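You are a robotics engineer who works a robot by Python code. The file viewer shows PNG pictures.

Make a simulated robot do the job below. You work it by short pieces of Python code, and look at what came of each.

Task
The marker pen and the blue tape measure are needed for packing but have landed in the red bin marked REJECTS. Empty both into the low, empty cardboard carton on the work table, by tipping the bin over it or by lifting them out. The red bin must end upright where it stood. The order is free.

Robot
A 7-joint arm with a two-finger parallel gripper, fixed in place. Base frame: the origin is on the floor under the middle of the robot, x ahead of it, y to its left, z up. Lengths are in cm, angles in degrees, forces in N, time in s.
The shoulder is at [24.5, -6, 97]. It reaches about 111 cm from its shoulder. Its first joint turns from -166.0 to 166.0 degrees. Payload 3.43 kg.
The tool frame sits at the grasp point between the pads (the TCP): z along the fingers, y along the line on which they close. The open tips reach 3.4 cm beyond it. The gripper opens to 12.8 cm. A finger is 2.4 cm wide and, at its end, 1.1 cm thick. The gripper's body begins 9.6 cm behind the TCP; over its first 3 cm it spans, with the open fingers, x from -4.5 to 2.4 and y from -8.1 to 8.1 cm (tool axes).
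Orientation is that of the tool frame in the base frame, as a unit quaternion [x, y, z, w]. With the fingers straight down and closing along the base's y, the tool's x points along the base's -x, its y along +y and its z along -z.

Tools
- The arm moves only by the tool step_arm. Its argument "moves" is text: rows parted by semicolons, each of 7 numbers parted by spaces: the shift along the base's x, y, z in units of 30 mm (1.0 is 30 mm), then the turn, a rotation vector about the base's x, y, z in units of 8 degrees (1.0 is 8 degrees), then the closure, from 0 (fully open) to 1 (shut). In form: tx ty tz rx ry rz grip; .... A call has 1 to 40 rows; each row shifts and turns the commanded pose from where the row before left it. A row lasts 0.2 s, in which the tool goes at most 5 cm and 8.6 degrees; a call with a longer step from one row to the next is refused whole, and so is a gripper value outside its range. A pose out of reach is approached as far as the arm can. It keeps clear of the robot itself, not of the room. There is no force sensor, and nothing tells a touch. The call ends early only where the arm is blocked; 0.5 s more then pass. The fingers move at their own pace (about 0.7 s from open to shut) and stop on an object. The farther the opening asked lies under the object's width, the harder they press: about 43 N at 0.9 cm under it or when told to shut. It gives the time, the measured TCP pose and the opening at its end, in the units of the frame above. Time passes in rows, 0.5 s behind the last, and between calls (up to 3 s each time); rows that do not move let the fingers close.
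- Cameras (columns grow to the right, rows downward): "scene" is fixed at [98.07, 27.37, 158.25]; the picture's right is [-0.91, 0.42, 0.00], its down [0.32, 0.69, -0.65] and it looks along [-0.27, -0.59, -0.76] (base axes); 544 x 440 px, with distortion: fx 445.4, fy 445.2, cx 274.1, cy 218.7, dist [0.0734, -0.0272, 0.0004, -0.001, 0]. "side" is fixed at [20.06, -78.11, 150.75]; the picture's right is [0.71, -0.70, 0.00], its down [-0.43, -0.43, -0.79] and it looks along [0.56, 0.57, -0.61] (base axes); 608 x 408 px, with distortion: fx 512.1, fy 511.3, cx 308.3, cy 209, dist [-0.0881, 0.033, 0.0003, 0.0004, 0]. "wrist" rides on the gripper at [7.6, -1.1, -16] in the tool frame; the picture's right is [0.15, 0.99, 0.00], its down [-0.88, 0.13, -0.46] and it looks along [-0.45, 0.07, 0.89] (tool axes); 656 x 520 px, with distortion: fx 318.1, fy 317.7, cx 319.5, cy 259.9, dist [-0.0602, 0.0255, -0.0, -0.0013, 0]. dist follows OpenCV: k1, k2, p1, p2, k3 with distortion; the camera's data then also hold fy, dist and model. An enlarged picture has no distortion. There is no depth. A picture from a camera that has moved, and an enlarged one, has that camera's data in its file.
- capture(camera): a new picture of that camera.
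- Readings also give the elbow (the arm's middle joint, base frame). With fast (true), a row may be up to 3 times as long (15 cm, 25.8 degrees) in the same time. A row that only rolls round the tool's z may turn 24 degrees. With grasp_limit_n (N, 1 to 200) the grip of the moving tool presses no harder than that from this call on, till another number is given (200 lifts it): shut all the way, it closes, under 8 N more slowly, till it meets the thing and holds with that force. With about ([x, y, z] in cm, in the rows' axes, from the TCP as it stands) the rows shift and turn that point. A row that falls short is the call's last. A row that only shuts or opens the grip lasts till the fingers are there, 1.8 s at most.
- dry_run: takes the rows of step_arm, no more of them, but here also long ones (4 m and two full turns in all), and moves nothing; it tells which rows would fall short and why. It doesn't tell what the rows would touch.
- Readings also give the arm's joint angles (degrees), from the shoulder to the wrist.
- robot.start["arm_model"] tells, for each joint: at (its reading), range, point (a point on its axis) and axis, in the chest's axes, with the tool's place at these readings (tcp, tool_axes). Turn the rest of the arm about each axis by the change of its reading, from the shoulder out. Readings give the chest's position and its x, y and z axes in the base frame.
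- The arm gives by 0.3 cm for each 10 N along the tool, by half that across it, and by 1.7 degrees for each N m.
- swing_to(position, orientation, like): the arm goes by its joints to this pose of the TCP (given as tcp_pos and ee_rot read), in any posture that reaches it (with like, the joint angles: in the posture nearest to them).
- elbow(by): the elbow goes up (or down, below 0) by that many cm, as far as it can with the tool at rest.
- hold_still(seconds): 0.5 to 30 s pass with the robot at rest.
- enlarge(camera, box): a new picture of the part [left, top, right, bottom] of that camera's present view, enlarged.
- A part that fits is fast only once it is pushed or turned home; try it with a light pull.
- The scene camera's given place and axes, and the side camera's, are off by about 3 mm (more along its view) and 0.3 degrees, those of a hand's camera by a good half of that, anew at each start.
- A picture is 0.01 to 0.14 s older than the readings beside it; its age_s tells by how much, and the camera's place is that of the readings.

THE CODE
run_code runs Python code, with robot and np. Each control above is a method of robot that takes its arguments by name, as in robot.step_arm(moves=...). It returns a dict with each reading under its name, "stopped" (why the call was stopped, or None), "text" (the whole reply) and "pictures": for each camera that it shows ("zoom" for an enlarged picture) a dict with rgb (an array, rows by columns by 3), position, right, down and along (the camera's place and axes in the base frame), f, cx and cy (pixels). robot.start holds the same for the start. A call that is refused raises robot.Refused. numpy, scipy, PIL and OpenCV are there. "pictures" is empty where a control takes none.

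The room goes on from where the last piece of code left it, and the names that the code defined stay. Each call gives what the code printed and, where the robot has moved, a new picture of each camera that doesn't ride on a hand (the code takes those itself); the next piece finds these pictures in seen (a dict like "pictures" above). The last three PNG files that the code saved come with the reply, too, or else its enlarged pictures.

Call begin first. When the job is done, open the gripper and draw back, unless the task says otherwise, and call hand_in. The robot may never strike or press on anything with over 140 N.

Request:
begin()

```text
The code runs in /workdir/runs/start0.
t: 0.0
tcp_pos: [37.22, -30.56, 114.95]
ee_rot: [0.0, 1.0, 0.0, 0.001]
gripper_width: 12.79
joint angles: [56.1, -22.9, -4.5, 118.7, 10.3, 83.6, -70.5]
elbow: [16.45, 5.24, 140.59]
chest position: [25.79, 0.06, 96.59]
chest axes: [[0.9999, -0.0003, -0.0136], [0.0003, 1.0, 0.0], [0.0136, 0.0, 0.9999]]
at 0 s; pictures: scene, side
```

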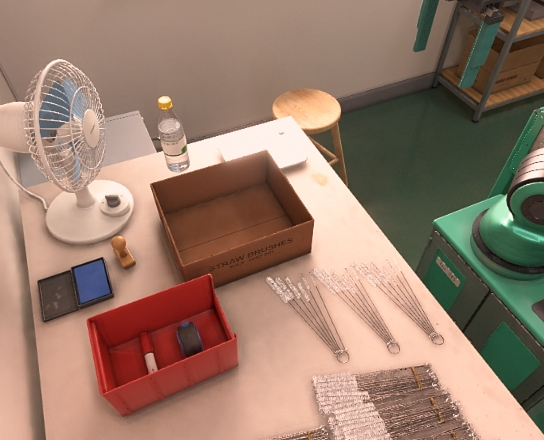

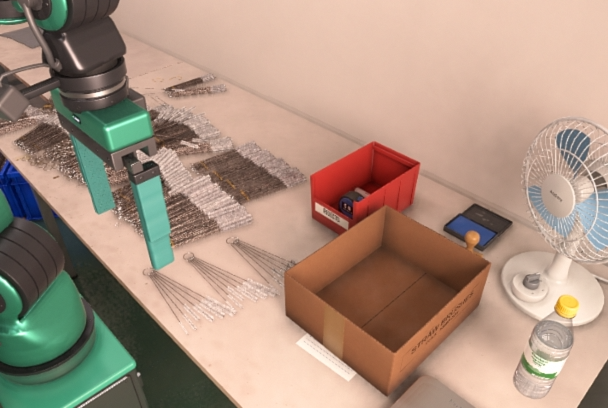

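```python
import numpy as np, cv2
from PIL import Image
print(robot.start.keys())
print(robot.start['text'])
print(robot.start['arm_model'])
for k,v in robot.start['pictures'].items():
    print(k,{a:b for a,b in v.items() if a!='rgb'})
r=robot.enlarge(camera='scene',box=[70,260,260,430]); Image.fromarray(r['pictures']['zoom']['rgb']).save('a.png'); print({a:b for a,b in r['pictures']['zoom'].items() if a!='rgb'}, r['pictures']['zoom']['rgb'].shape)
r=robot.enlarge(camera='side',box=[290,125,440,250]); Image.fromarray(r['pictures']['zoom']['rgb']).save('b.png')
r=robot.capture(camera='wrist'); Image.fromarray(r['pictures']['wrist']['rgb']).save('c.png'); print({a:b for a,b in r['pictures']['wrist'].items() if a!='rgb'})
```

```text
dict_keys(['stopped', 'text', 't', 'tcp_pos', 'ee_rot', 'gripper_width', 'joint angles', 'elbow', 'chest position', 'chest axes', 'pictures', 'arm_model'])
t: 0.0
tcp_pos: [37.22, -30.56, 114.95]
ee_rot: [0.0, 1.0, 0.0, 0.001]
gripper_width: 12.79
joint angles: [56.1, -22.9, -4.5, 118.7, 10.3, 83.6, -70.5]
elbow: [16.45, 5.24, 140.59]
chest position: [25.79, 0.06, 96.59]
chest axes: [[0.9999, -0.0003, -0.0136], [0.0003, 1.0, 0.0], [0.0136, 0.0, 0.9999]]
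{'at': [56.06, -22.94, -4.54, 118.71, 10.3, 83.65, -70.5], 'range': [[-164.0, 164.0], [-84.0, 118.0], [-147.0, 147.0], [2.0, 147.0], [-84.0, 84.0], [-115.0, 115.0], [-172.0, 172.0]], 'point': [[-1.12, -6.0, -14.65], [-1.32, -6.0, 0.35], [-4.47, -1.58, 12.9], [-9.99, 5.4, 43.82], [5.89, -22.44, 44.92], [8.77, -30.52, 44.05], [8.96, -30.52, 37.05]], 'axis': [[0.0136, 0.0, -0.9999], [0.8295, 0.5584, 0.0113], [-0.2301, 0.3233, 0.9179], [0.8672, 0.4961, 0.0427], [-0.0102, 0.1035, -0.9946], [0.9423, 0.3339, 0.025], [0.0268, -0.0008, -0.9996]], 'slides': [False, False, False, False, False, False, False], 'tcp': [9.45, -30.54, 18.96], 'tool_axes': [[-0.9996, -0.0001, -0.0268], [-0.0001, 1.0, -0.0008], [0.0268, -0.0008, -0.9996]]}
scene {'position': array([ 98.07,  27.37, 158.25]), 'right': array([-0.9097,  0.4152,  0.    ]), 'down': array([ 0.3168,  0.694 , -0.6465]), 'along': array([-0.2685, -0.5881, -0.7629]), 'f': 445.4, 'cx': 274.1, 'cy': 218.7, 'fy': 445.2, 'dist': array([ 0.0734, -0.0272,  0.0004, -0.001 ,  0.    ]), 'model': 'radial', 'age_s': 0.04}
wrist {'position': array([ 29.4 , -31.72, 131.03]), 'right': array([-1.453e-01,  9.894e-01, -5.000e-04]), 'down': array([0.8807, 0.1296, 0.4555]), 'along': array([ 0.4507,  0.0657, -0.8903]), 'f': 318.1, 'cx': 319.5, 'cy': 259.9, 'fy': 317.7, 'dist': array([-0.0602,  0.0255, -0.    , -0.0013,  0.    ]), 'model': 'radial', 'age_s': 0.027}
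side {'position': array([ 20.06, -78.11, 150.75]), 'right': array([ 0.7143, -0.6999,  0.    ]), 'down': array([-0.4254, -0.4341, -0.7941]), 'along': array([ 0.5558,  0.5672, -0.6078]), 'f': 512.1, 'cx': 308.3, 'cy': 209.0, 'fy': 511.3, 'dist': array([-0.0881,  0.033 ,  0.0003,  0.0004,  0.    ]), 'model': 'radial', 'age_s': 0.032}
{'position': array([ 98.07,  27.37, 158.25]), 'right': array([-0.9097,  0.4152,  0.    ]), 'down': array([ 0.3168,  0.694 , -0.6465]), 'along': array([-0.2685, -0.5881, -0.7629]), 'f': 1174.1, 'cx': 554.9, 'cy': -107.4, 'age_s': 0.04} (442, 544, 3)
{'position': array([ 29.4 , -31.72, 131.03]), 'right': array([-1.453e-01,  9.894e-01, -5.000e-04]), 'down': array([0.8807, 0.1296, 0.4555]), 'along': array([ 0.4507,  0.0657, -0.8903]), 'f': 318.1, 'cx': 319.5, 'cy': 259.9, 'fy': 317.7, 'dist': array([-0.0602,  0.0255, -0.    , -0.0013,  0.    ]), 'model': 'radial', 'age_s': 0.027}
at 0 s; pictures: a.png, b.png, c.png
```

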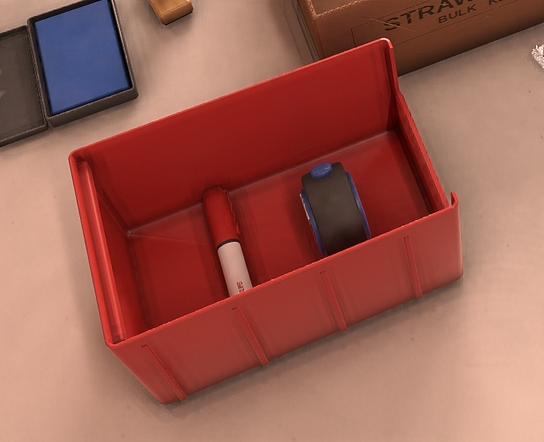

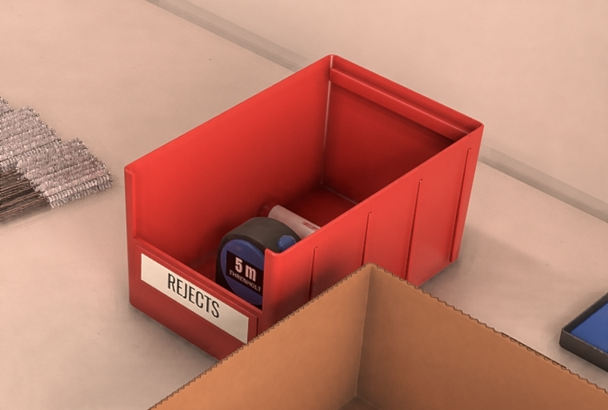

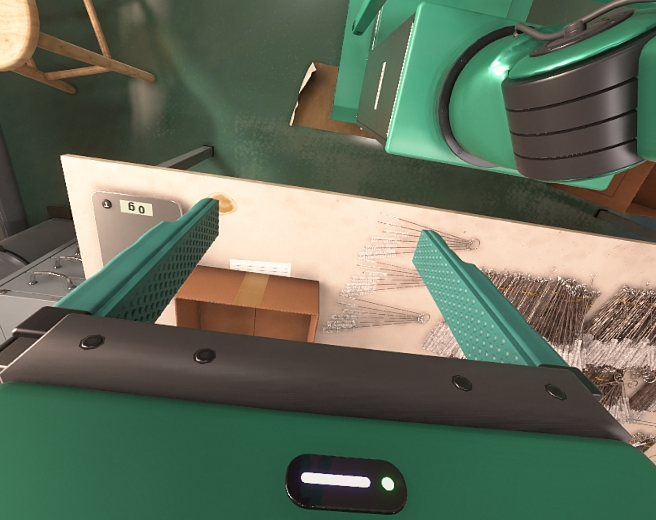

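```python
from scipy.spatial.transform import Rotation as R
def ray(p,u,v):
    fy=p.get('fy',p['f'])
    if 'dist' in p and p['dist'] is not None:
        K=np.array([[p['f'],0,p['cx']],[0,fy,p['cy']],[0,0,1]])
        x,y=cv2.undistortPoints(np.array([[[u,v]]],float),K,np.array(p['dist'],float))[0,0]
    else:
        x,y=(u-p['cx'])/p['f'],(v-p['cy'])/fy
    d=x*np.array(p['right'])+y*np.array(p['down'])+np.array(p['along'])
    return np.array(p['position'],float),d/np.linalg.norm(d)
def tri(*obs):
    A=np.zeros((3,3));b=np.zeros(3);rs=[]
    for p,u,v in obs:
        o,d=ray(p,u,v);M=np.eye(3)-np.outer(d,d);A+=M;b+=M@o;rs.append((o,M))
    X=np.linalg.solve(A,b)
    return X.round(2),[round(float(np.linalg.norm(M@(X-o))),2) for o,M in rs]
def onz(p,u,v,z):
    o,d=ray(p,u,v);return (o+d*(z-o[2])/d[2]).round(2)
def proj(p,X):
    X=np.array(X,float)-p['position']
    c=np.array([X@p['right'],X@p['down'],X@p['along']])
    fy=p.get('fy',p['f'])
    K=np.array([[p['f'],0,p['cx']],[0,fy,p['cy']],[0,0,1]])
    d=np.array(p['dist'],float) if 'dist' in p else np.zeros(5)
    return cv2.projectPoints(c[None],np.zeros(3),np.zeros(3),K,d)[0][0,0]
def zoom(cam,box,fn):
    p=robot.enlarge(camera=cam,box=box)['pictures']['zoom'];Image.fromarray(p['rgb']).save(fn);return p
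def cap(cam,fn):
    p=robot.capture(camera=cam)['pictures'][cam];Image.fromarray(p['rgb']).save(fn);return p
S0=robot.start['pictures']['scene'];D0=robot.start['pictures']['side']
za=zoom('scene',[70,260,260,430],'a.png');zb=zoom('side',[290,125,440,250],'b.png')
print('bin')
print(tri((za,70,155),(zb,483,124)))
print(tri((za,388,40),(zb,267,251)))
print(tri((za,456,194),(zb,126,166)))
print(tri((za,108,343),(zb,332,55)))
print('bottom front +y',tri((za,463,277),(zb,131,303)))
print('tape button',tri((za,321,170),(zb,287,241)))
print('carton')
print(tri((S0,151,184),(D0,490,262)))
print(tri((S0,266,150),(D0,391,363)))
print(tri((S0,314,220),(D0,285,274)))
print(tri((S0,183,266),(D0,386,206)))
zc=zoom('scene',[135,135,335,300],'a.png');zd=zoom('side',[270,190,510,408],'b.png')
```

```text
bin
(array([112.72, -21.99,  84.46]), [0.23, 0.23])
(array([ 89.42, -21.47,  84.66]), [0.02, 0.02])
(array([89.46, -7.86, 84.92]), [0.16, 0.16])
(array([112.66,  -7.68,  84.56]), [0.08, 0.08])
bottom front +y (array([90.03, -7.65, 72.01]), [0.32, 0.32])
tape button (array([ 97.17, -16.71,  78.94]), [0.23, 0.23])
carton
(array([ 93.79, -51.83,  83.95]), [0.37, 0.37])
(array([ 63.71, -52.48,  82.72]), [0.17, 0.17])
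(array([ 64.24, -26.42,  83.59]), [0.31, 0.31])
(array([ 93.81, -26.56,  83.76]), [0.28, 0.28])
at 0 s; pictures: a.png, b.png
```

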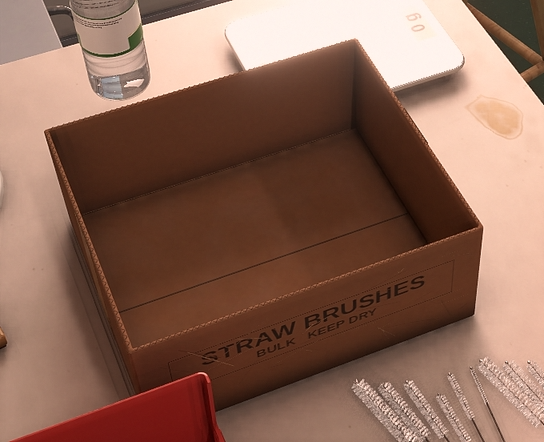

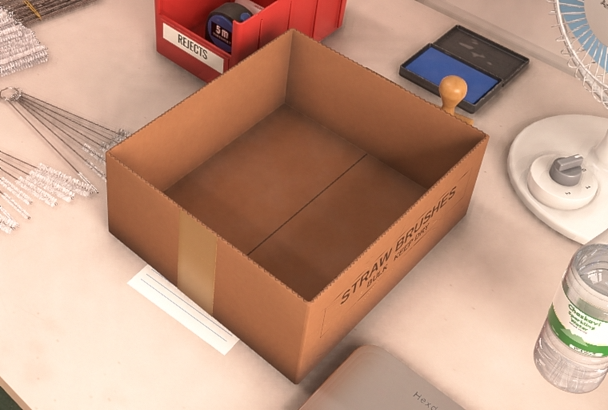

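```python
state={'pos':np.array(robot.start['tcp_pos'],float),'q':np.array(robot.start['ee_rot'],float),'g':0.0}
def upd(r):
    state['pos']=np.array(r['tcp_pos'],float);state['q']=np.array(r['ee_rot'],float);state['r']=r
    print({k:r[k] for k in ['t','tcp_pos','ee_rot','gripper_width','joint angles','elbow','stopped'] if k in r})
def down(yaw):
    return R.from_euler('z',yaw,degrees=True)*R.from_quat([0,1,0,0])
def rows(pos,rot=None,g=None,step=3.0,astep=7.0,start=None,ease=True):
    p0,r0=(state['pos'],R.from_quat(state['q'])) if start is None else start
    if rot is None: rot=r0
    if g is None: g=state['g']
    d=np.array(pos,float)-p0; rv=np.degrees((rot*r0.inv()).as_rotvec())
    n=int(max(1,np.ceil(np.linalg.norm(d)/step),np.ceil(np.linalg.norm(rv)/astep)))
    w=np.ones(n)
    if ease and n>=3: w=np.r_[0.35,0.65,np.ones(n-2),0.65,0.35]
    w=w/w.sum()
    return [list(d*k/3)+list(rv*k/8)+[g] for k in w]
def txt(rs): return '; '.join(' '.join('%.5f'%x for x in r) for r in rs)
def go(pos,rot=None,g=None,step=3.0,astep=7.0,**kw):
    rs=rows(pos,rot,g,step,astep)
    if g is not None: state['g']=g
    for i in range(0,len(rs),40):
        r=robot.step_arm(moves=txt(rs[i:i+40]),**kw);upd(r)
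        if r['stopped']: print(r['text']);break
    return r
def grip(g,n=1,**kw):
    state['g']=g
    r=robot.step_arm(moves=txt([[0]*6+[g]]*n),**kw);upd(r);return r
for yaw in (90,-90):
    a=rows([97,-15,103],down(yaw),step=4.5)
    b=rows([105,-15,95],down(yaw),start=(np.array([97,-15,103.]),down(yaw)),step=10,ease=False)
    c=rows([105,-15,75.5],down(yaw),start=(np.array([105,-15,95.]),down(yaw)),step=5,ease=False)
    print(yaw,robot.dry_run(moves=txt(a+b+c))['text'])
```

```text
90 every row is in reach
-90 every row is in reach
at 0 s; pictures: scene, side
```

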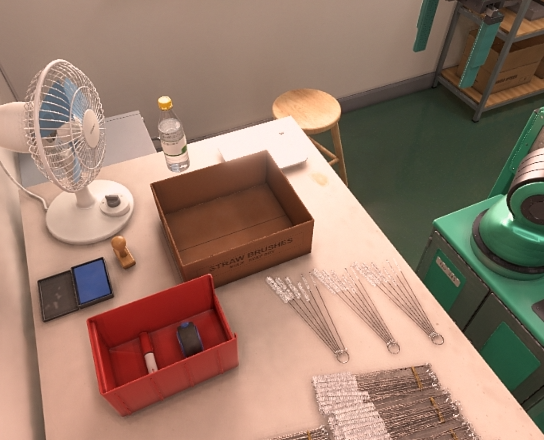

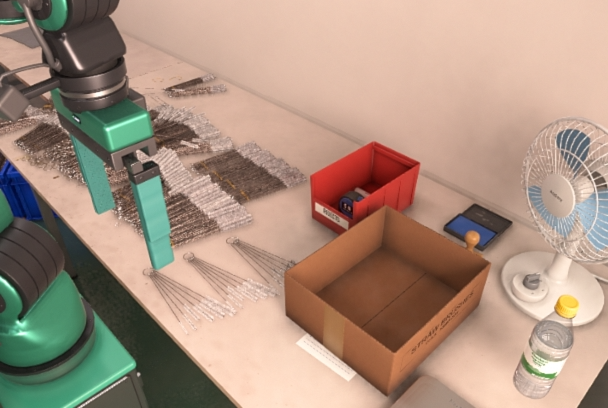

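```python
go([70,-20,112],down(60))
go([99,-12,98],down(90))
w1=cap('wrist','c.png');print({a:b for a,b in w1.items() if a!='rgb'})
```

```text
{'t': 4.0, 'tcp_pos': [69.53, -20.01, 112.04], 'ee_rot': [-0.499, 0.867, -0.003, -0.002], 'gripper_width': 12.79, 'joint angles': [28.4, 1.1, 11.1, 101.1, 1.4, 77.0, -78.4], 'elbow': [29.12, -7.55, 142.67], 'stopped': None}
{'t': 7.3, 'tcp_pos': [99.22, -11.97, 97.96], 'ee_rot': [0.707, -0.707, -0.004, 0.002], 'gripper_width': 12.79, 'joint angles': [5.0, 41.2, 1.7, 60.6, 4.8, 78.0, -98.5], 'elbow': [57.39, -8.77, 128.35], 'stopped': None}
{'position': array([100.51, -19.67, 113.91]), 'right': array([-0.9893, -0.1455,  0.0077]), 'down': array([-0.1259,  0.8801,  0.458 ]), 'along': array([-0.0735,  0.4521, -0.889 ]), 'f': 318.1, 'cx': 319.5, 'cy': 259.9, 'fy': 317.7, 'dist': array([-0.0602,  0.0255, -0.    , -0.0013,  0.    ]), 'model': 'radial', 'age_s': 0.045}
at 7 s; pictures: scene, side, c.png
```

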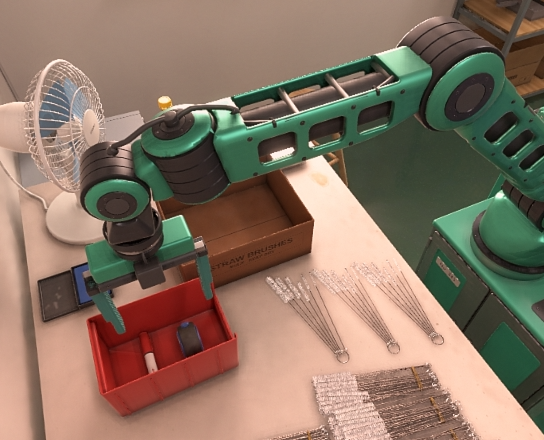

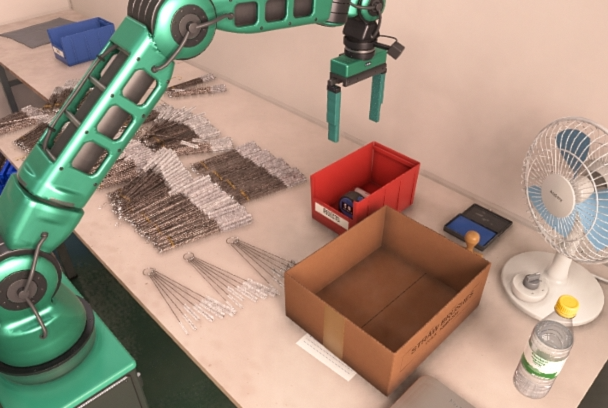

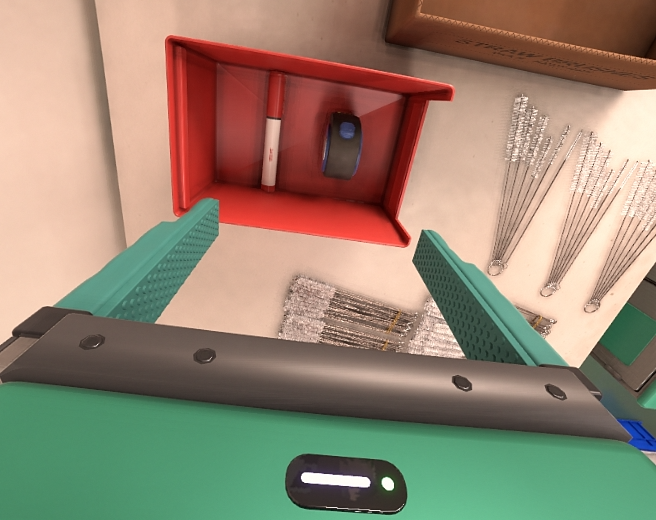

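```python
zw=zoom('wrist',[230,55,410,205],'a.png')
zs=zoom('scene',[120,305,220,385],'b.png')
zt=zoom('side',[325,175,385,225],'c.png')
print(zw['rgb'].shape,zs['rgb'].shape,zt['rgb'].shape)
print(tri((w1,168,37),(za,70,155),(zb,483,124)))
print(tri((w1,453,86),(za,388,40),(zb,267,251)))
print(tri((w1,408,246),(za,456,194),(zb,126,166)))
print(tri((w1,175,215),(za,108,343),(zb,332,55)))
```

```text
(521, 656, 3) (442, 544, 3) (410, 608, 3)
(array([112.66, -22.16,  84.45]), [0.24, 0.31, 0.23])
(array([ 89.41, -21.84,  84.62]), [0.53, 0.3, 0.32])
(array([89.48, -7.82, 84.94]), [0.05, 0.15, 0.17])
(array([112.68,  -7.66,  84.57]), [0.04, 0.1, 0.08])
at 7 s; pictures: a.png, b.png, c.png
```

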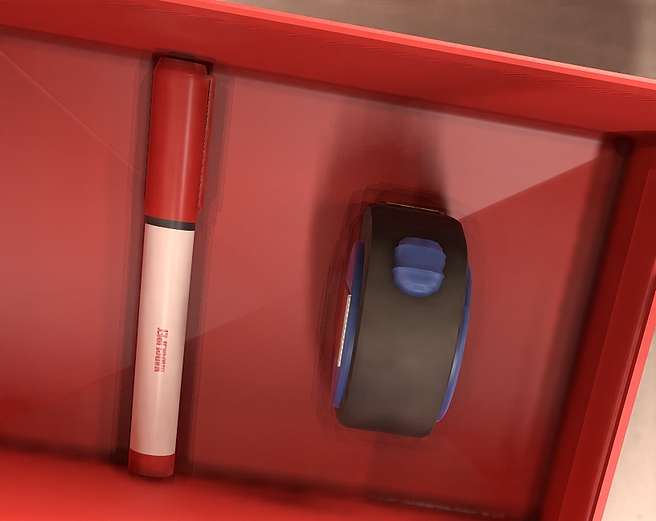

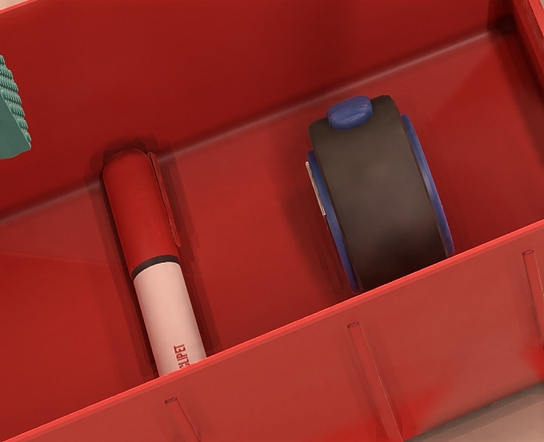

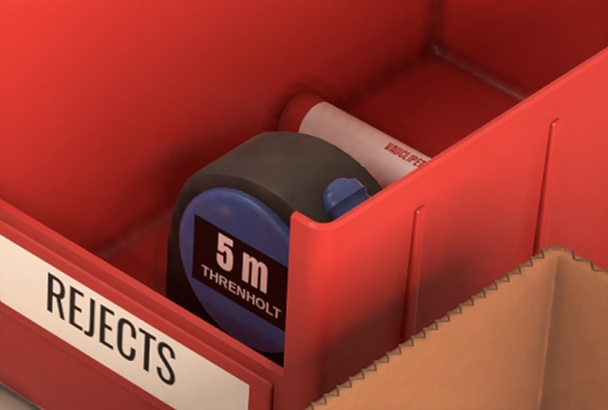

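```python
print('button',tri((zw,419,266),(zs,350,111),(zt,345,195)))
print('marker ring',tri((zw,170,222),(zs,155,262)))
print('marker text',tri((zw,162,350),(zs,181,364),(zt,408,153)))
print('marker end',tri((zw,152,456),(zt,312,107)))
for n,(u,v) in dict(cap=(182,60),end=(151,474),l=(143,260),r=(193,260)).items(): print(n,onz(zw,u,v,73.3))
for n,(u,v) in dict(tl=(368,205),tr=(460,220),bl=(340,427),br=(430,437),ml=(358,320),mr=(462,330),bluel=(341,330),bluer=(467,330)).items(): print(n,onz(zw,u,v,76),onz(zw,u,v,78.5))
for n,(u,v) in dict(a=(623,143),b=(545,515)).items(): print(n,onz(zw,u,v,72.4))
print('floor corner',tri((zw,623,143),(zs,508,25)))
```

```text
button (array([ 97.04, -16.93,  78.89]), [0.26, 0.29, 0.2])
marker ring (array([105.18, -16.91,  73.23]), [0.06, 0.06])
marker text (array([105.23, -12.65,  74.11]), [0.18, 0.24, 0.26])
marker end (array([105.16,  -8.96,  74.24]), [0.03, 0.03])
cap [105.22 -21.79  73.3 ]
end [105.25  -7.98  73.3 ]
l [106.07 -15.56  73.3 ]
r [104.33 -15.82  73.3 ]
tl [ 98.65 -18.53  76.  ] [ 98.77 -18.6   78.5 ]
tr [ 95.63 -18.53  76.  ] [ 95.95 -18.6   78.5 ]
bl [ 98.47 -11.39  76.  ] [ 98.6  -11.94  78.5 ]
br [ 95.26 -11.5   76.  ] [ 95.6  -12.04  78.5 ]
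ml [ 98.41 -15.01  76.  ] [ 98.55 -15.32  78.5 ]
mr [ 94.87 -15.2   76.  ] [ 95.24 -15.5   78.5 ]
bluel [ 98.93 -14.61  76.  ] [ 99.03 -14.95  78.5 ]
bluer [ 94.7  -15.23  76.  ] [ 95.09 -15.52  78.5 ]
a [ 90.09 -21.61  72.4 ]
b [89.59 -8.32 72.4 ]
floor corner (array([ 89.99, -21.62,  71.68]), [0.09, 0.09])
at 7 s; pictures: none, as the robot has not moved
```

```python
go([96.9,-15,89.5],down(91),g=0.45,step=2)
w2=cap('wrist','c.png')
zw2=zoom('wrist',[220,90,440,290],'a.png')
```

```text
{'t': 9.1, 'tcp_pos': [96.88, -15.04, 89.49], 'ee_rot': [0.713, -0.701, 0.002, -0.002], 'gripper_width': 7.01, 'joint angles': [9.6, 40.6, 6.0, 74.0, 8.9, 64.2, -104.3], 'elbow': [56.99, -10.98, 128.73], 'stopped': None}
at 9 s; pictures: scene, side, c.png, a.png
```

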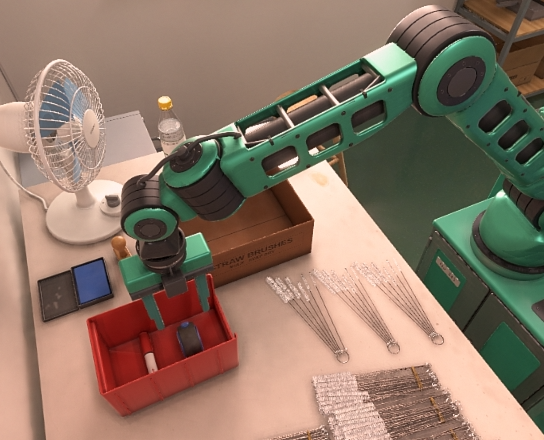

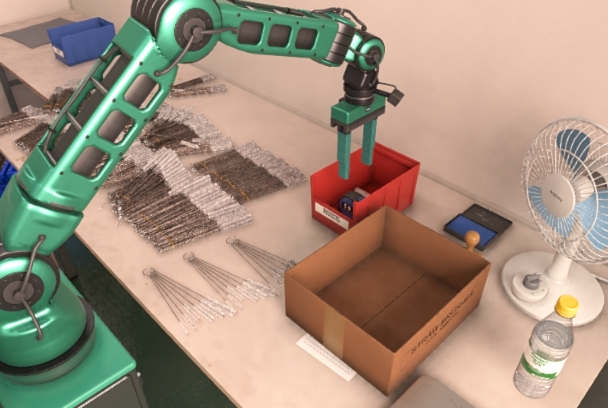

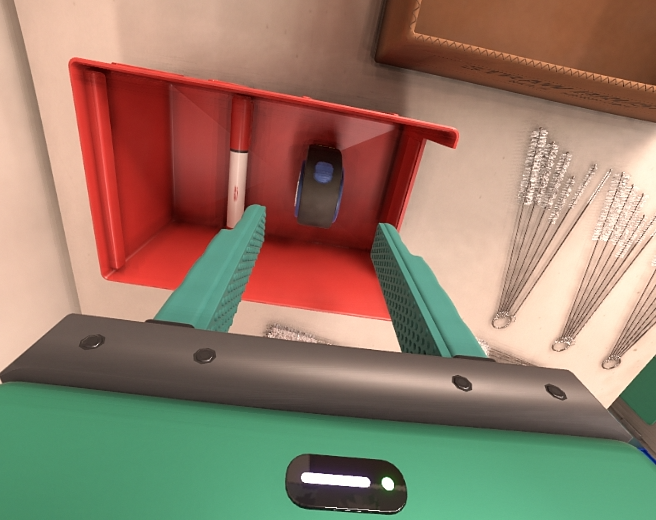

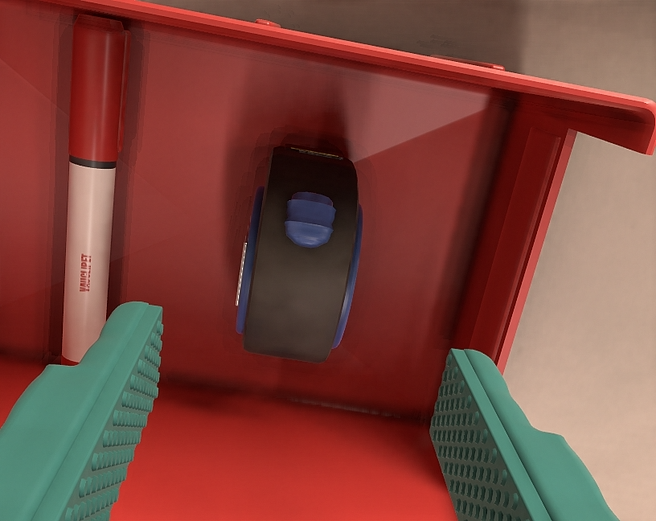

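```python
print(tri((zw,419,266),(zw2,310,219)))
print(proj(zw2,[96.9,-15,76]),proj(zw2,[96.9,-15,79.3]))
for n,(u,v) in dict(bl=(244,349),br=(325,362),cl=(240,275),blr=(358,275),tl=(274,148),tr=(352,163)).items(): print(n,onz(zw2,u,v,76),onz(zw2,u,v,78))
go([96.9,-15,82],down(91),step=1.5)
go([96.9,-15,76.9],down(91),step=1.0)
w3=cap('wrist','c.png')
```

```text
(array([ 96.87, -17.11,  78.06]), [0.02, 0.02])
[298.70547118 264.11915326] [298.09304095 289.73012372]
bl [ 98.44 -11.37  76.  ] [ 98.41 -12.13  78.  ]
br [ 95.25 -11.37  76.  ] [ 95.44 -12.13  78.  ]
cl [ 98.98 -14.24  76.  ] [ 98.91 -14.8   78.  ]
blr [ 94.66 -14.97  76.  ] [ 94.89 -15.48  78.  ]
tl [ 98.41 -18.86  76.  ] [ 98.38 -19.12  78.  ]
tr [ 95.65 -18.82  76.  ] [ 95.81 -19.08  78.  ]
{'t': 11.0, 'tcp_pos': [96.89, -15.01, 82.04], 'ee_rot': [0.713, -0.701, -0.002, 0.001], 'gripper_width': 7.01, 'joint angles': [9.8, 45.0, 5.9, 77.0, 7.4, 57.4, -103.1], 'elbow': [59.29, -11.49, 126.58], 'stopped': None}
{'t': 13.2, 'tcp_pos': [96.95, -14.94, 76.83], 'ee_rot': [0.714, -0.7, 0.0, 0.002], 'gripper_width': 7.01, 'joint angles': [9.6, 48.3, 5.5, 78.7, 6.7, 52.0, -102.4], 'elbow': [61.03, -11.73, 124.5], 'stopped': None}
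at 13 s; pictures: scene, side, c.png
```

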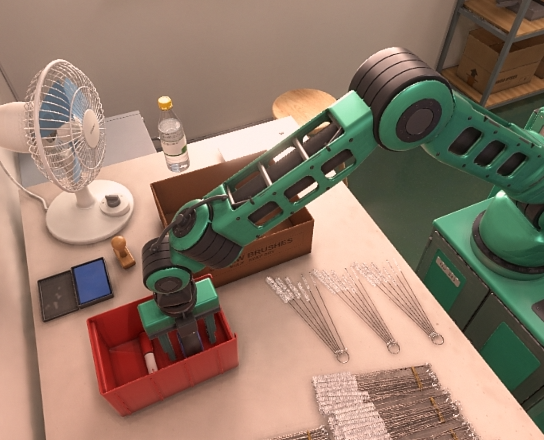

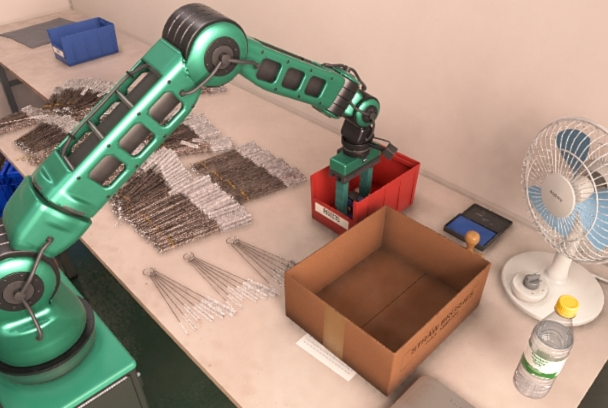

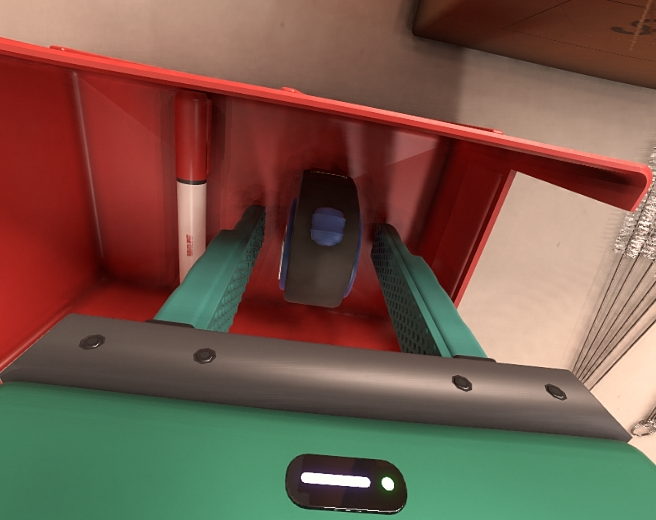

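```python
grip(1.0,grasp_limit_n=25)
grip(1.0,2)
w4=cap('wrist','a.png')
go([96.9,-15,81],down(91),step=1.0)
w5=cap('wrist','c.png')
```

```text
{'t': 15.0, 'tcp_pos': [96.94, -14.98, 76.84], 'ee_rot': [0.714, -0.7, 0.001, -0.002], 'gripper_width': 3.19, 'joint angles': [9.8, 48.2, 5.6, 79.0, 6.4, 51.7, -102.3], 'elbow': [60.59, -11.69, 124.17], 'stopped': None}
{'t': 15.9, 'tcp_pos': [96.69, -14.93, 76.89], 'ee_rot': [0.714, -0.7, 0.001, -0.002], 'gripper_width': 3.19, 'joint angles': [9.8, 48.1, 5.6, 79.1, 6.4, 51.6, -102.3], 'elbow': [60.48, -11.97, 124.27], 'stopped': None}
{'t': 17.6, 'tcp_pos': [97.08, -14.96, 80.94], 'ee_rot': [0.714, -0.7, 0.0, -0.002], 'gripper_width': 3.19, 'joint angles': [9.4, 45.7, 5.1, 77.4, 6.1, 55.9, -102.2], 'elbow': [59.33, -11.51, 125.56], 'stopped': None}
at 18 s; pictures: scene, side, a.png, c.png
```

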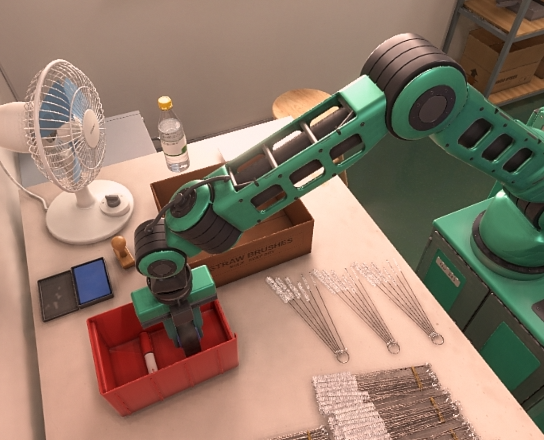

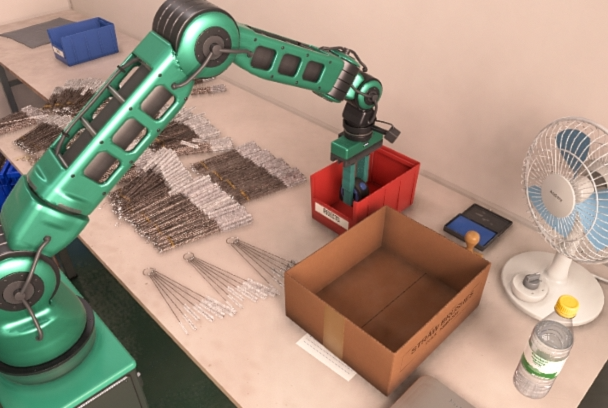

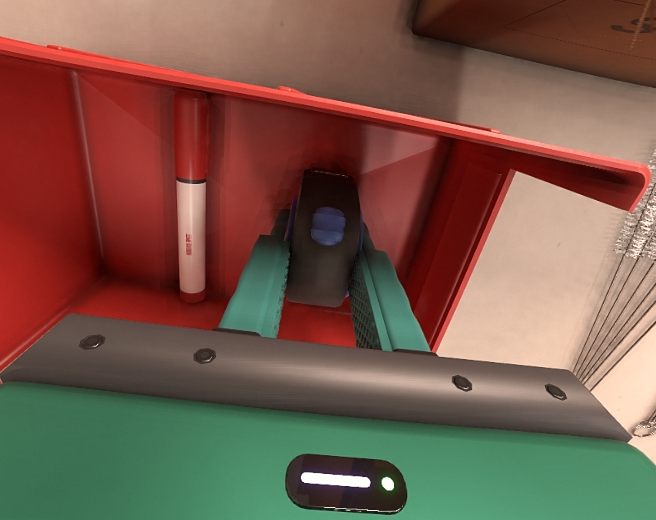

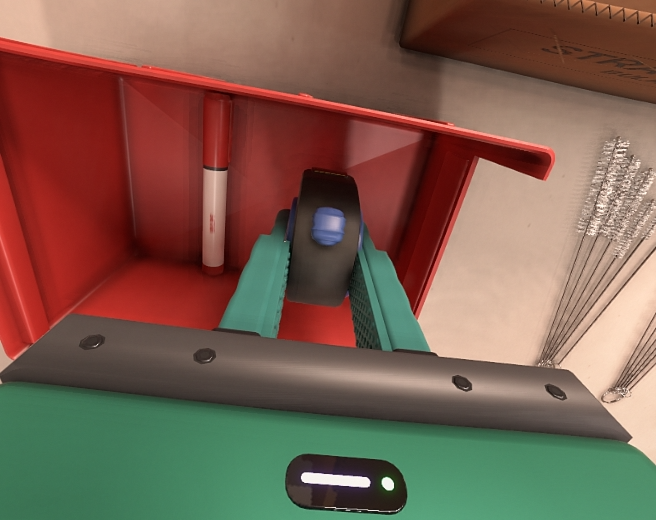

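```python
go([96.9,-15,95],down(91),step=2.0)
go([75,-39,95],down(90),step=2.5)
w6=cap('wrist','c.png')
print('floor corner',tri((zc,354,129),(zd,287,104)) )
print('seam',tri((zc,119,312),(zd,366,154)))
```

```text
{'t': 20.2, 'tcp_pos': [97.02, -15.0, 95.16], 'ee_rot': [0.715, -0.699, -0.002, 0.003], 'gripper_width': 3.19, 'joint angles': [7.8, 38.8, 2.3, 68.9, 5.2, 71.9, -102.1], 'elbow': [55.9, -10.24, 129.9], 'stopped': None}
{'t': 23.9, 'tcp_pos': [75.0, -38.93, 94.92], 'ee_rot': [-0.706, 0.708, -0.001, -0.003], 'gripper_width': 3.19, 'joint angles': [30.3, 23.0, -5.6, 96.5, -4.7, 59.7, -121.2], 'elbow': [43.06, -17.23, 137.02], 'stopped': None}
floor corner (array([ 73.69, -37.47,  90.49]), [3.27, 3.27])
seam (array([ 93.1 , -39.18,  72.59]), [0.45, 0.45])
at 24 s; pictures: scene, side, c.png
```

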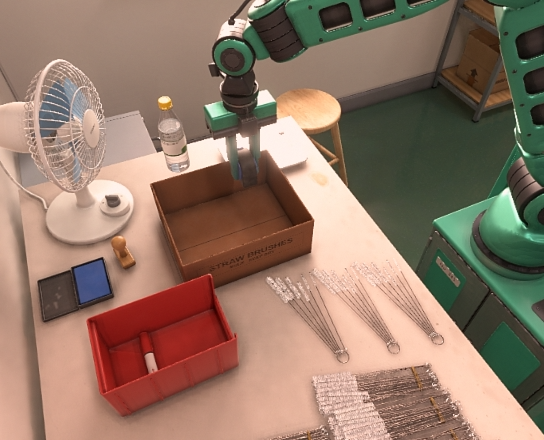

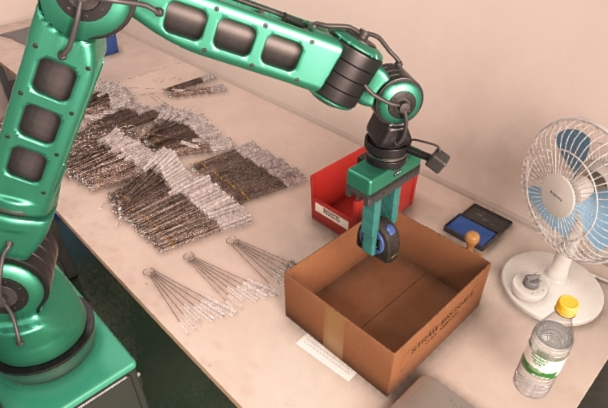

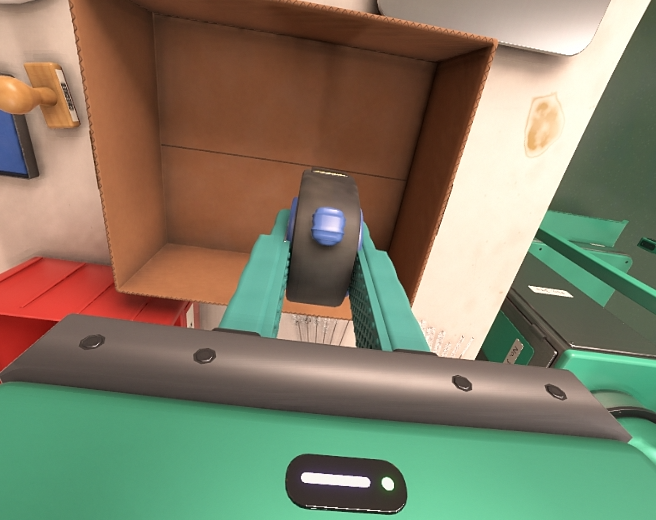

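```python
print(tri((w6,436,62),(zc,354,129)))
print(tri((w6,167,244),(zd,287,104)))
print(tri((w6,161,145),(zd,366,154)))
print(tri((w6,405,179),(zc,406,215)))
print('bin floor',tri((zw,623,143),(zs,508,25)), tri((w3,101,277),(zt,434,48)))
go([74,-39,84],down(90),step=2.0)
go([74,-39,78.2],down(90),step=1.0)
w7=cap('wrist','c.png')
z1=zoom('scene',[200,150,300,230],'a.png')
```

```text
(array([ 64.02, -52.39,  71.03]), [0.06, 0.06])
(array([ 93.5 , -27.25,  73.  ]), [0.24, 0.24])
(array([ 93.43, -39.5 ,  72.8 ]), [0.06, 0.06])
(array([ 64.27, -39.44,  71.34]), [0.08, 0.08])
bin floor (array([ 89.99, -21.62,  71.68]), [0.09, 0.09]) (array([112.29,  -8.21,  72.72]), [0.01, 0.01])
{'t': 25.8, 'tcp_pos': [73.97, -39.0, 83.95], 'ee_rot': [-0.706, 0.708, -0.001, 0.001], 'gripper_width': 3.19, 'joint angles': [30.3, 29.4, -6.7, 103.8, -5.6, 46.2, -121.9], 'elbow': [46.6, -19.45, 134.6], 'stopped': None}
{'t': 27.9, 'tcp_pos': [73.89, -38.94, 78.17], 'ee_rot': [-0.706, 0.708, -0.001, 0.001], 'gripper_width': 3.19, 'joint angles': [31.3, 34.1, -5.2, 105.8, -4.6, 39.5, -122.4], 'elbow': [48.85, -21.21, 132.05], 'stopped': None}
at 28 s; pictures: scene, side, c.png, a.png
```

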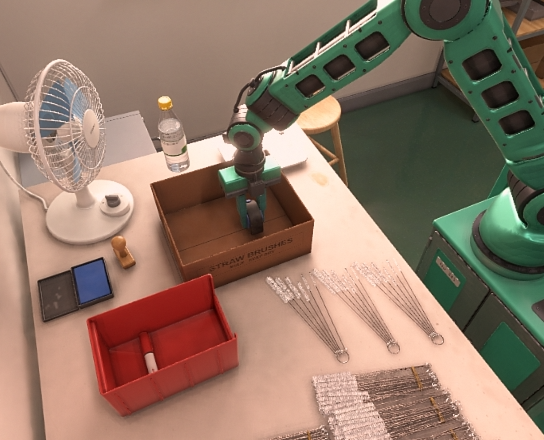

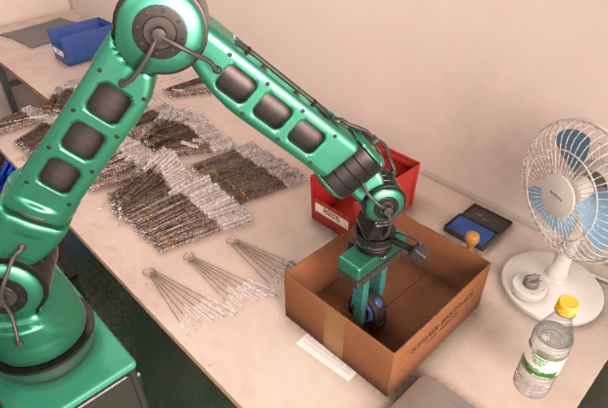

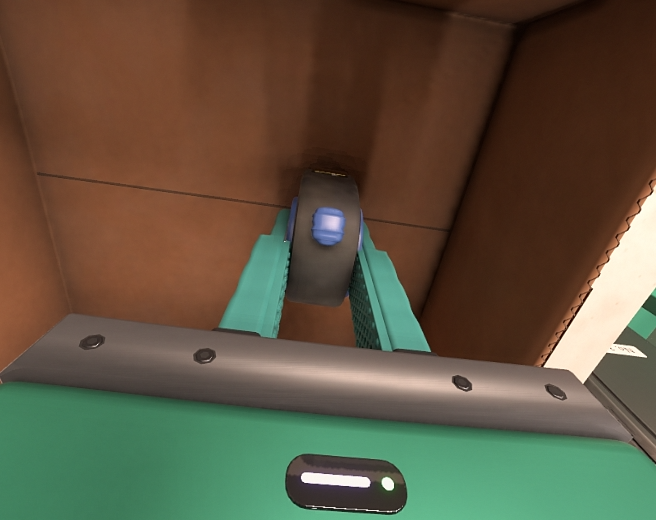

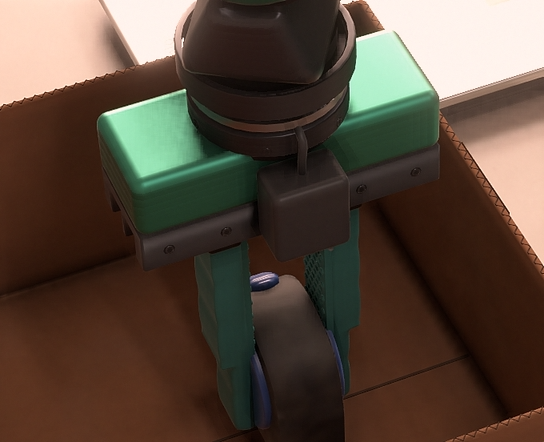

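```python
print(tri((w6,161,145),(w7,37,174)))
print(tri((w6,405,179),(w7,448,230)))
print(tri((w6,436,62),(w7,516,25)))
print('bin',tri((w2,173,221),(w3,101,277)), tri((w1,217,181),(w3,101,277)))
print('marker ring',tri((zw,170,222),(w3,191,181)),tri((zw2,93,163),(w3,191,181)))
```

```text
(array([ 93.35, -39.58,  73.05]), [0.01, 0.01])
(array([ 64.89, -39.79,  73.56]), [0.04, 0.04])
(array([ 64.29, -52.24,  72.1 ]), [0.0, 0.0])
bin (array([112.25,  -8.14,  72.7 ]), [0.09, 0.09]) (array([111.9 ,  -8.46,  73.16]), [0.11, 0.11])
marker ring (array([105.14, -16.89,  73.66]), [0.07, 0.07]) (array([105.04, -16.92,  73.85]), [0.02, 0.02])
at 28 s; pictures: none, as the robot has not moved
```

```python
go([74,-39,77.0],down(90),step=0.4)
w8=cap('wrist','a.png')
r=robot.step_arm(moves=txt([[0]*6+[g] for g in (0.74,0.70,0.66,0.6,0.55,0.5,0.5)]));state['g']=0.5;upd(r)
w9=cap('wrist','b.png')
go([74,-39,94],down(90),step=2.0)
w10=cap('wrist','c.png')
```

```text
{'t': 29.3, 'tcp_pos': [74.19, -39.07, 77.01], 'ee_rot': [0.709, -0.705, -0.001, -0.001], 'gripper_width': 3.19, 'joint angles': [31.2, 35.4, -5.3, 105.4, -4.7, 38.7, -122.8], 'elbow': [49.71, -21.81, 131.8], 'stopped': None}
{'t': 31.6, 'tcp_pos': [74.17, -39.08, 77.02], 'ee_rot': [0.707, -0.707, -0.002, 0.001], 'gripper_width': 6.37, 'joint angles': [31.0, 35.5, -5.4, 105.2, -4.6, 39.0, -122.8], 'elbow': [49.89, -21.75, 131.72], 'stopped': None}
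{'t': 34.2, 'tcp_pos': [74.06, -38.65, 94.12], 'ee_rot': [0.708, -0.706, 0.001, -0.001], 'gripper_width': 6.37, 'joint angles': [30.0, 22.4, -6.8, 98.8, -5.8, 57.8, -121.6], 'elbow': [42.48, -17.07, 137.62], 'stopped': None}
at 34 s; pictures: scene, side, a.png, b.png, c.png
```

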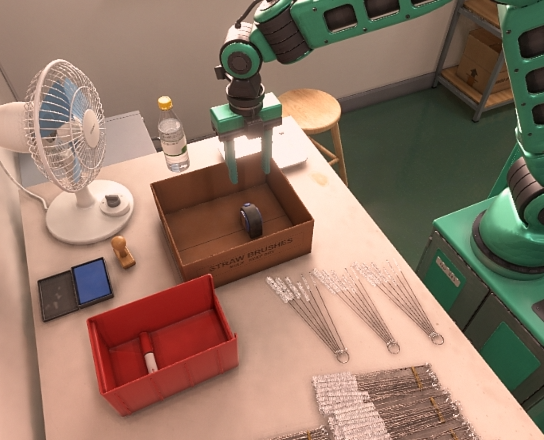

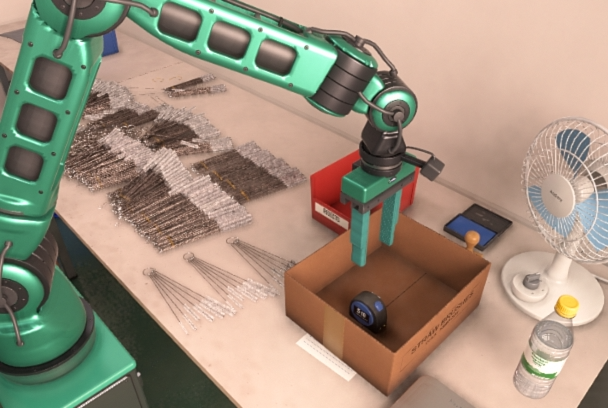

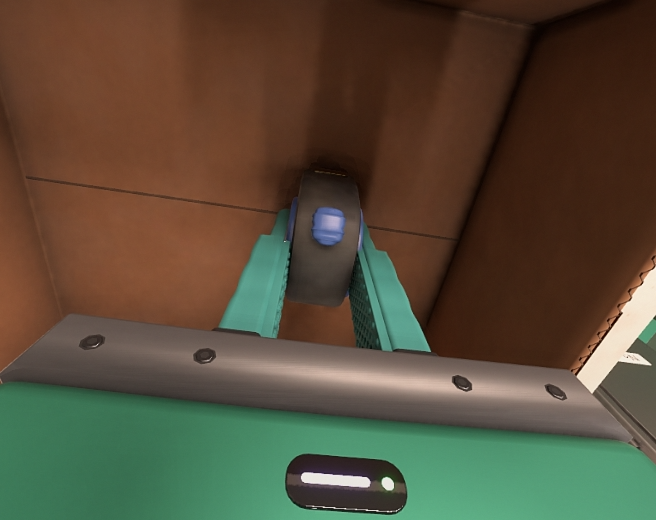

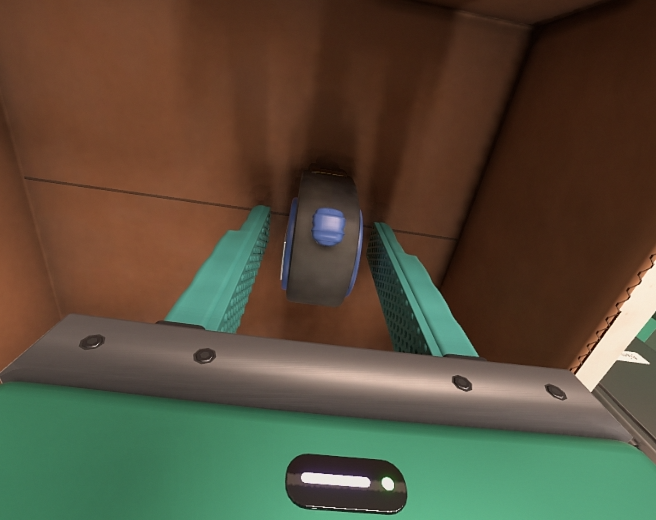

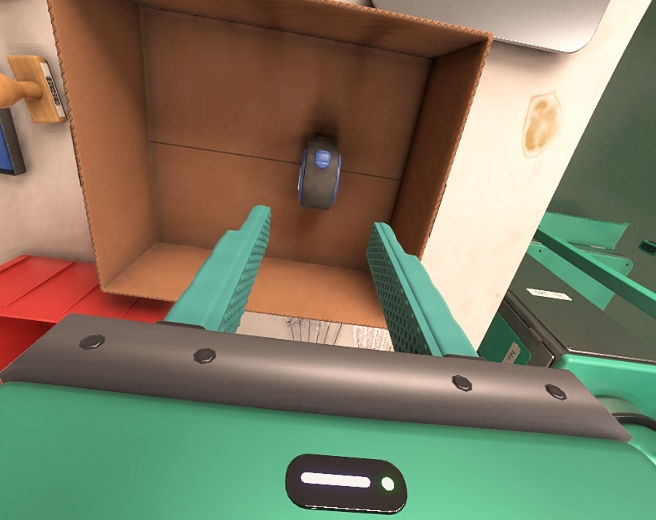

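```python
go([105.15,-15,94],down(90),g=0.61,step=2.8)
go([105.15,-15,83],down(90),step=1.5)
w11=cap('wrist','c.png')
zw3=zoom('wrist',[220,90,440,300],'a.png')
```

```text
{'t': 37.9, 'tcp_pos': [105.21, -15.27, 93.86], 'ee_rot': [0.707, -0.707, -0.002, -0.002], 'gripper_width': 4.99, 'joint angles': [6.8, 52.9, 0.8, 44.0, 2.3, 82.3, -98.8], 'elbow': [63.13, -10.5, 121.22], 'stopped': None}
{'t': 40.3, 'tcp_pos': [105.16, -15.13, 83.0], 'ee_rot': [0.708, -0.706, 0.001, 0.002], 'gripper_width': 4.99, 'joint angles': [6.5, 56.0, 0.2, 53.2, 1.0, 70.1, -97.4], 'elbow': [64.5, -10.17, 119.03], 'stopped': None}
at 40 s; pictures: scene, side, c.png, a.png
```

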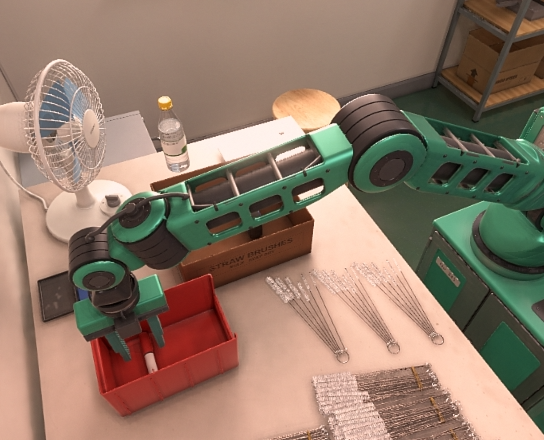

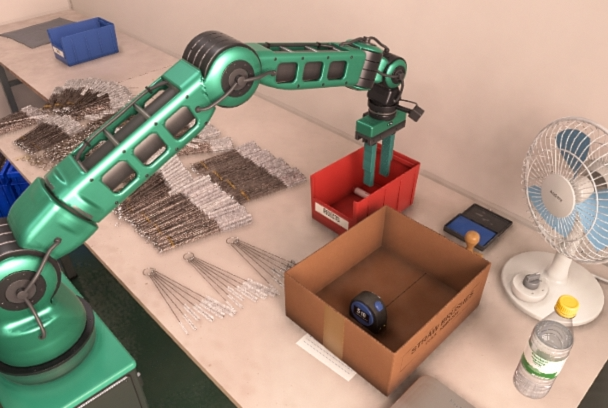

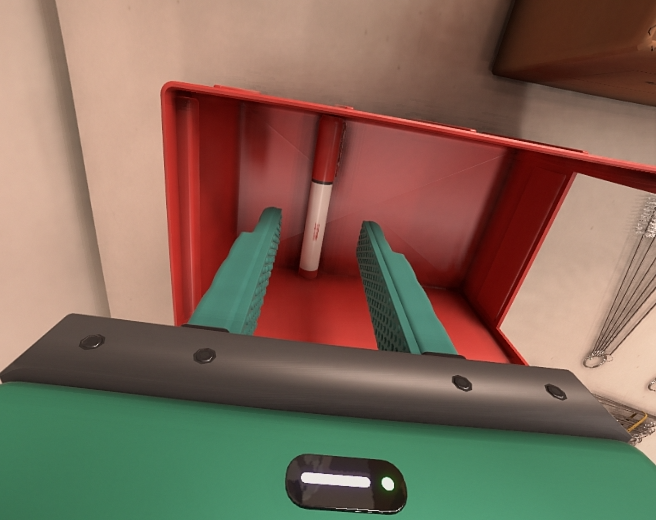

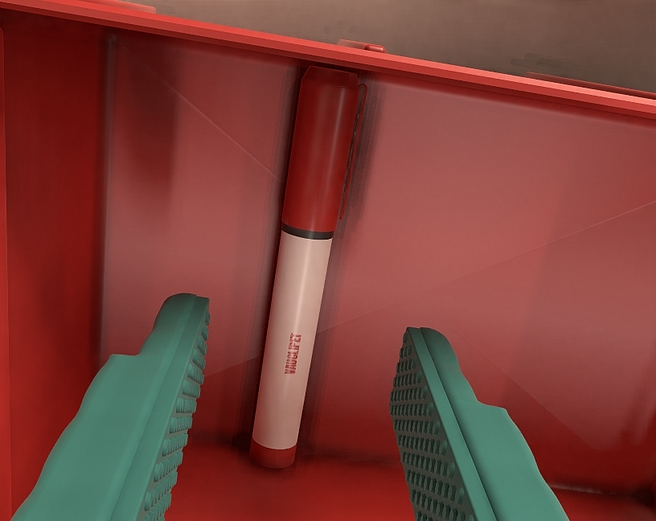

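```python
print('ring',tri((zw3,307,232),(zw2,93,163),(w3,191,181),(zw,170,222)))
print('text',tri((zw3,293,353),(zw2,87,272),(w3,189,245),(zw,162,350)))
print(onz(zw3,332,69,73.4),onz(zw3,272,462,73.2))
go([105.15,-14.9,78],down(90),step=1.0)
go([105.15,-14.9,76.35],down(90),step=0.5)
w12=cap('wrist','c.png')
z1=zoom('side',[330,120,430,220],'a.png')
```

```text
ring (array([105.12, -16.9 ,  73.69]), [0.02, 0.03, 0.06, 0.08])
text (array([105.01, -12.84,  74.32]), [0.03, 0.05, 0.02, 0.06])
[105.1  -21.79  73.4 ] [105.08  -7.83  73.2 ]
{'t': 42.4, 'tcp_pos': [105.04, -14.85, 78.03], 'ee_rot': [-0.705, 0.709, -0.002, 0.002], 'gripper_width': 4.99, 'joint angles': [6.6, 58.1, 0.4, 56.4, 0.5, 64.4, -96.4], 'elbow': [65.27, -10.87, 117.37], 'stopped': None}
{'t': 43.8, 'tcp_pos': [105.07, -14.9, 76.43], 'ee_rot': [0.708, -0.706, -0.003, 0.0], 'gripper_width': 4.99, 'joint angles': [6.6, 59.7, 0.4, 55.4, 0.0, 64.3, -96.6], 'elbow': [65.66, -10.77, 116.32], 'stopped': None}
at 44 s; pictures: scene, side, c.png, a.png
```

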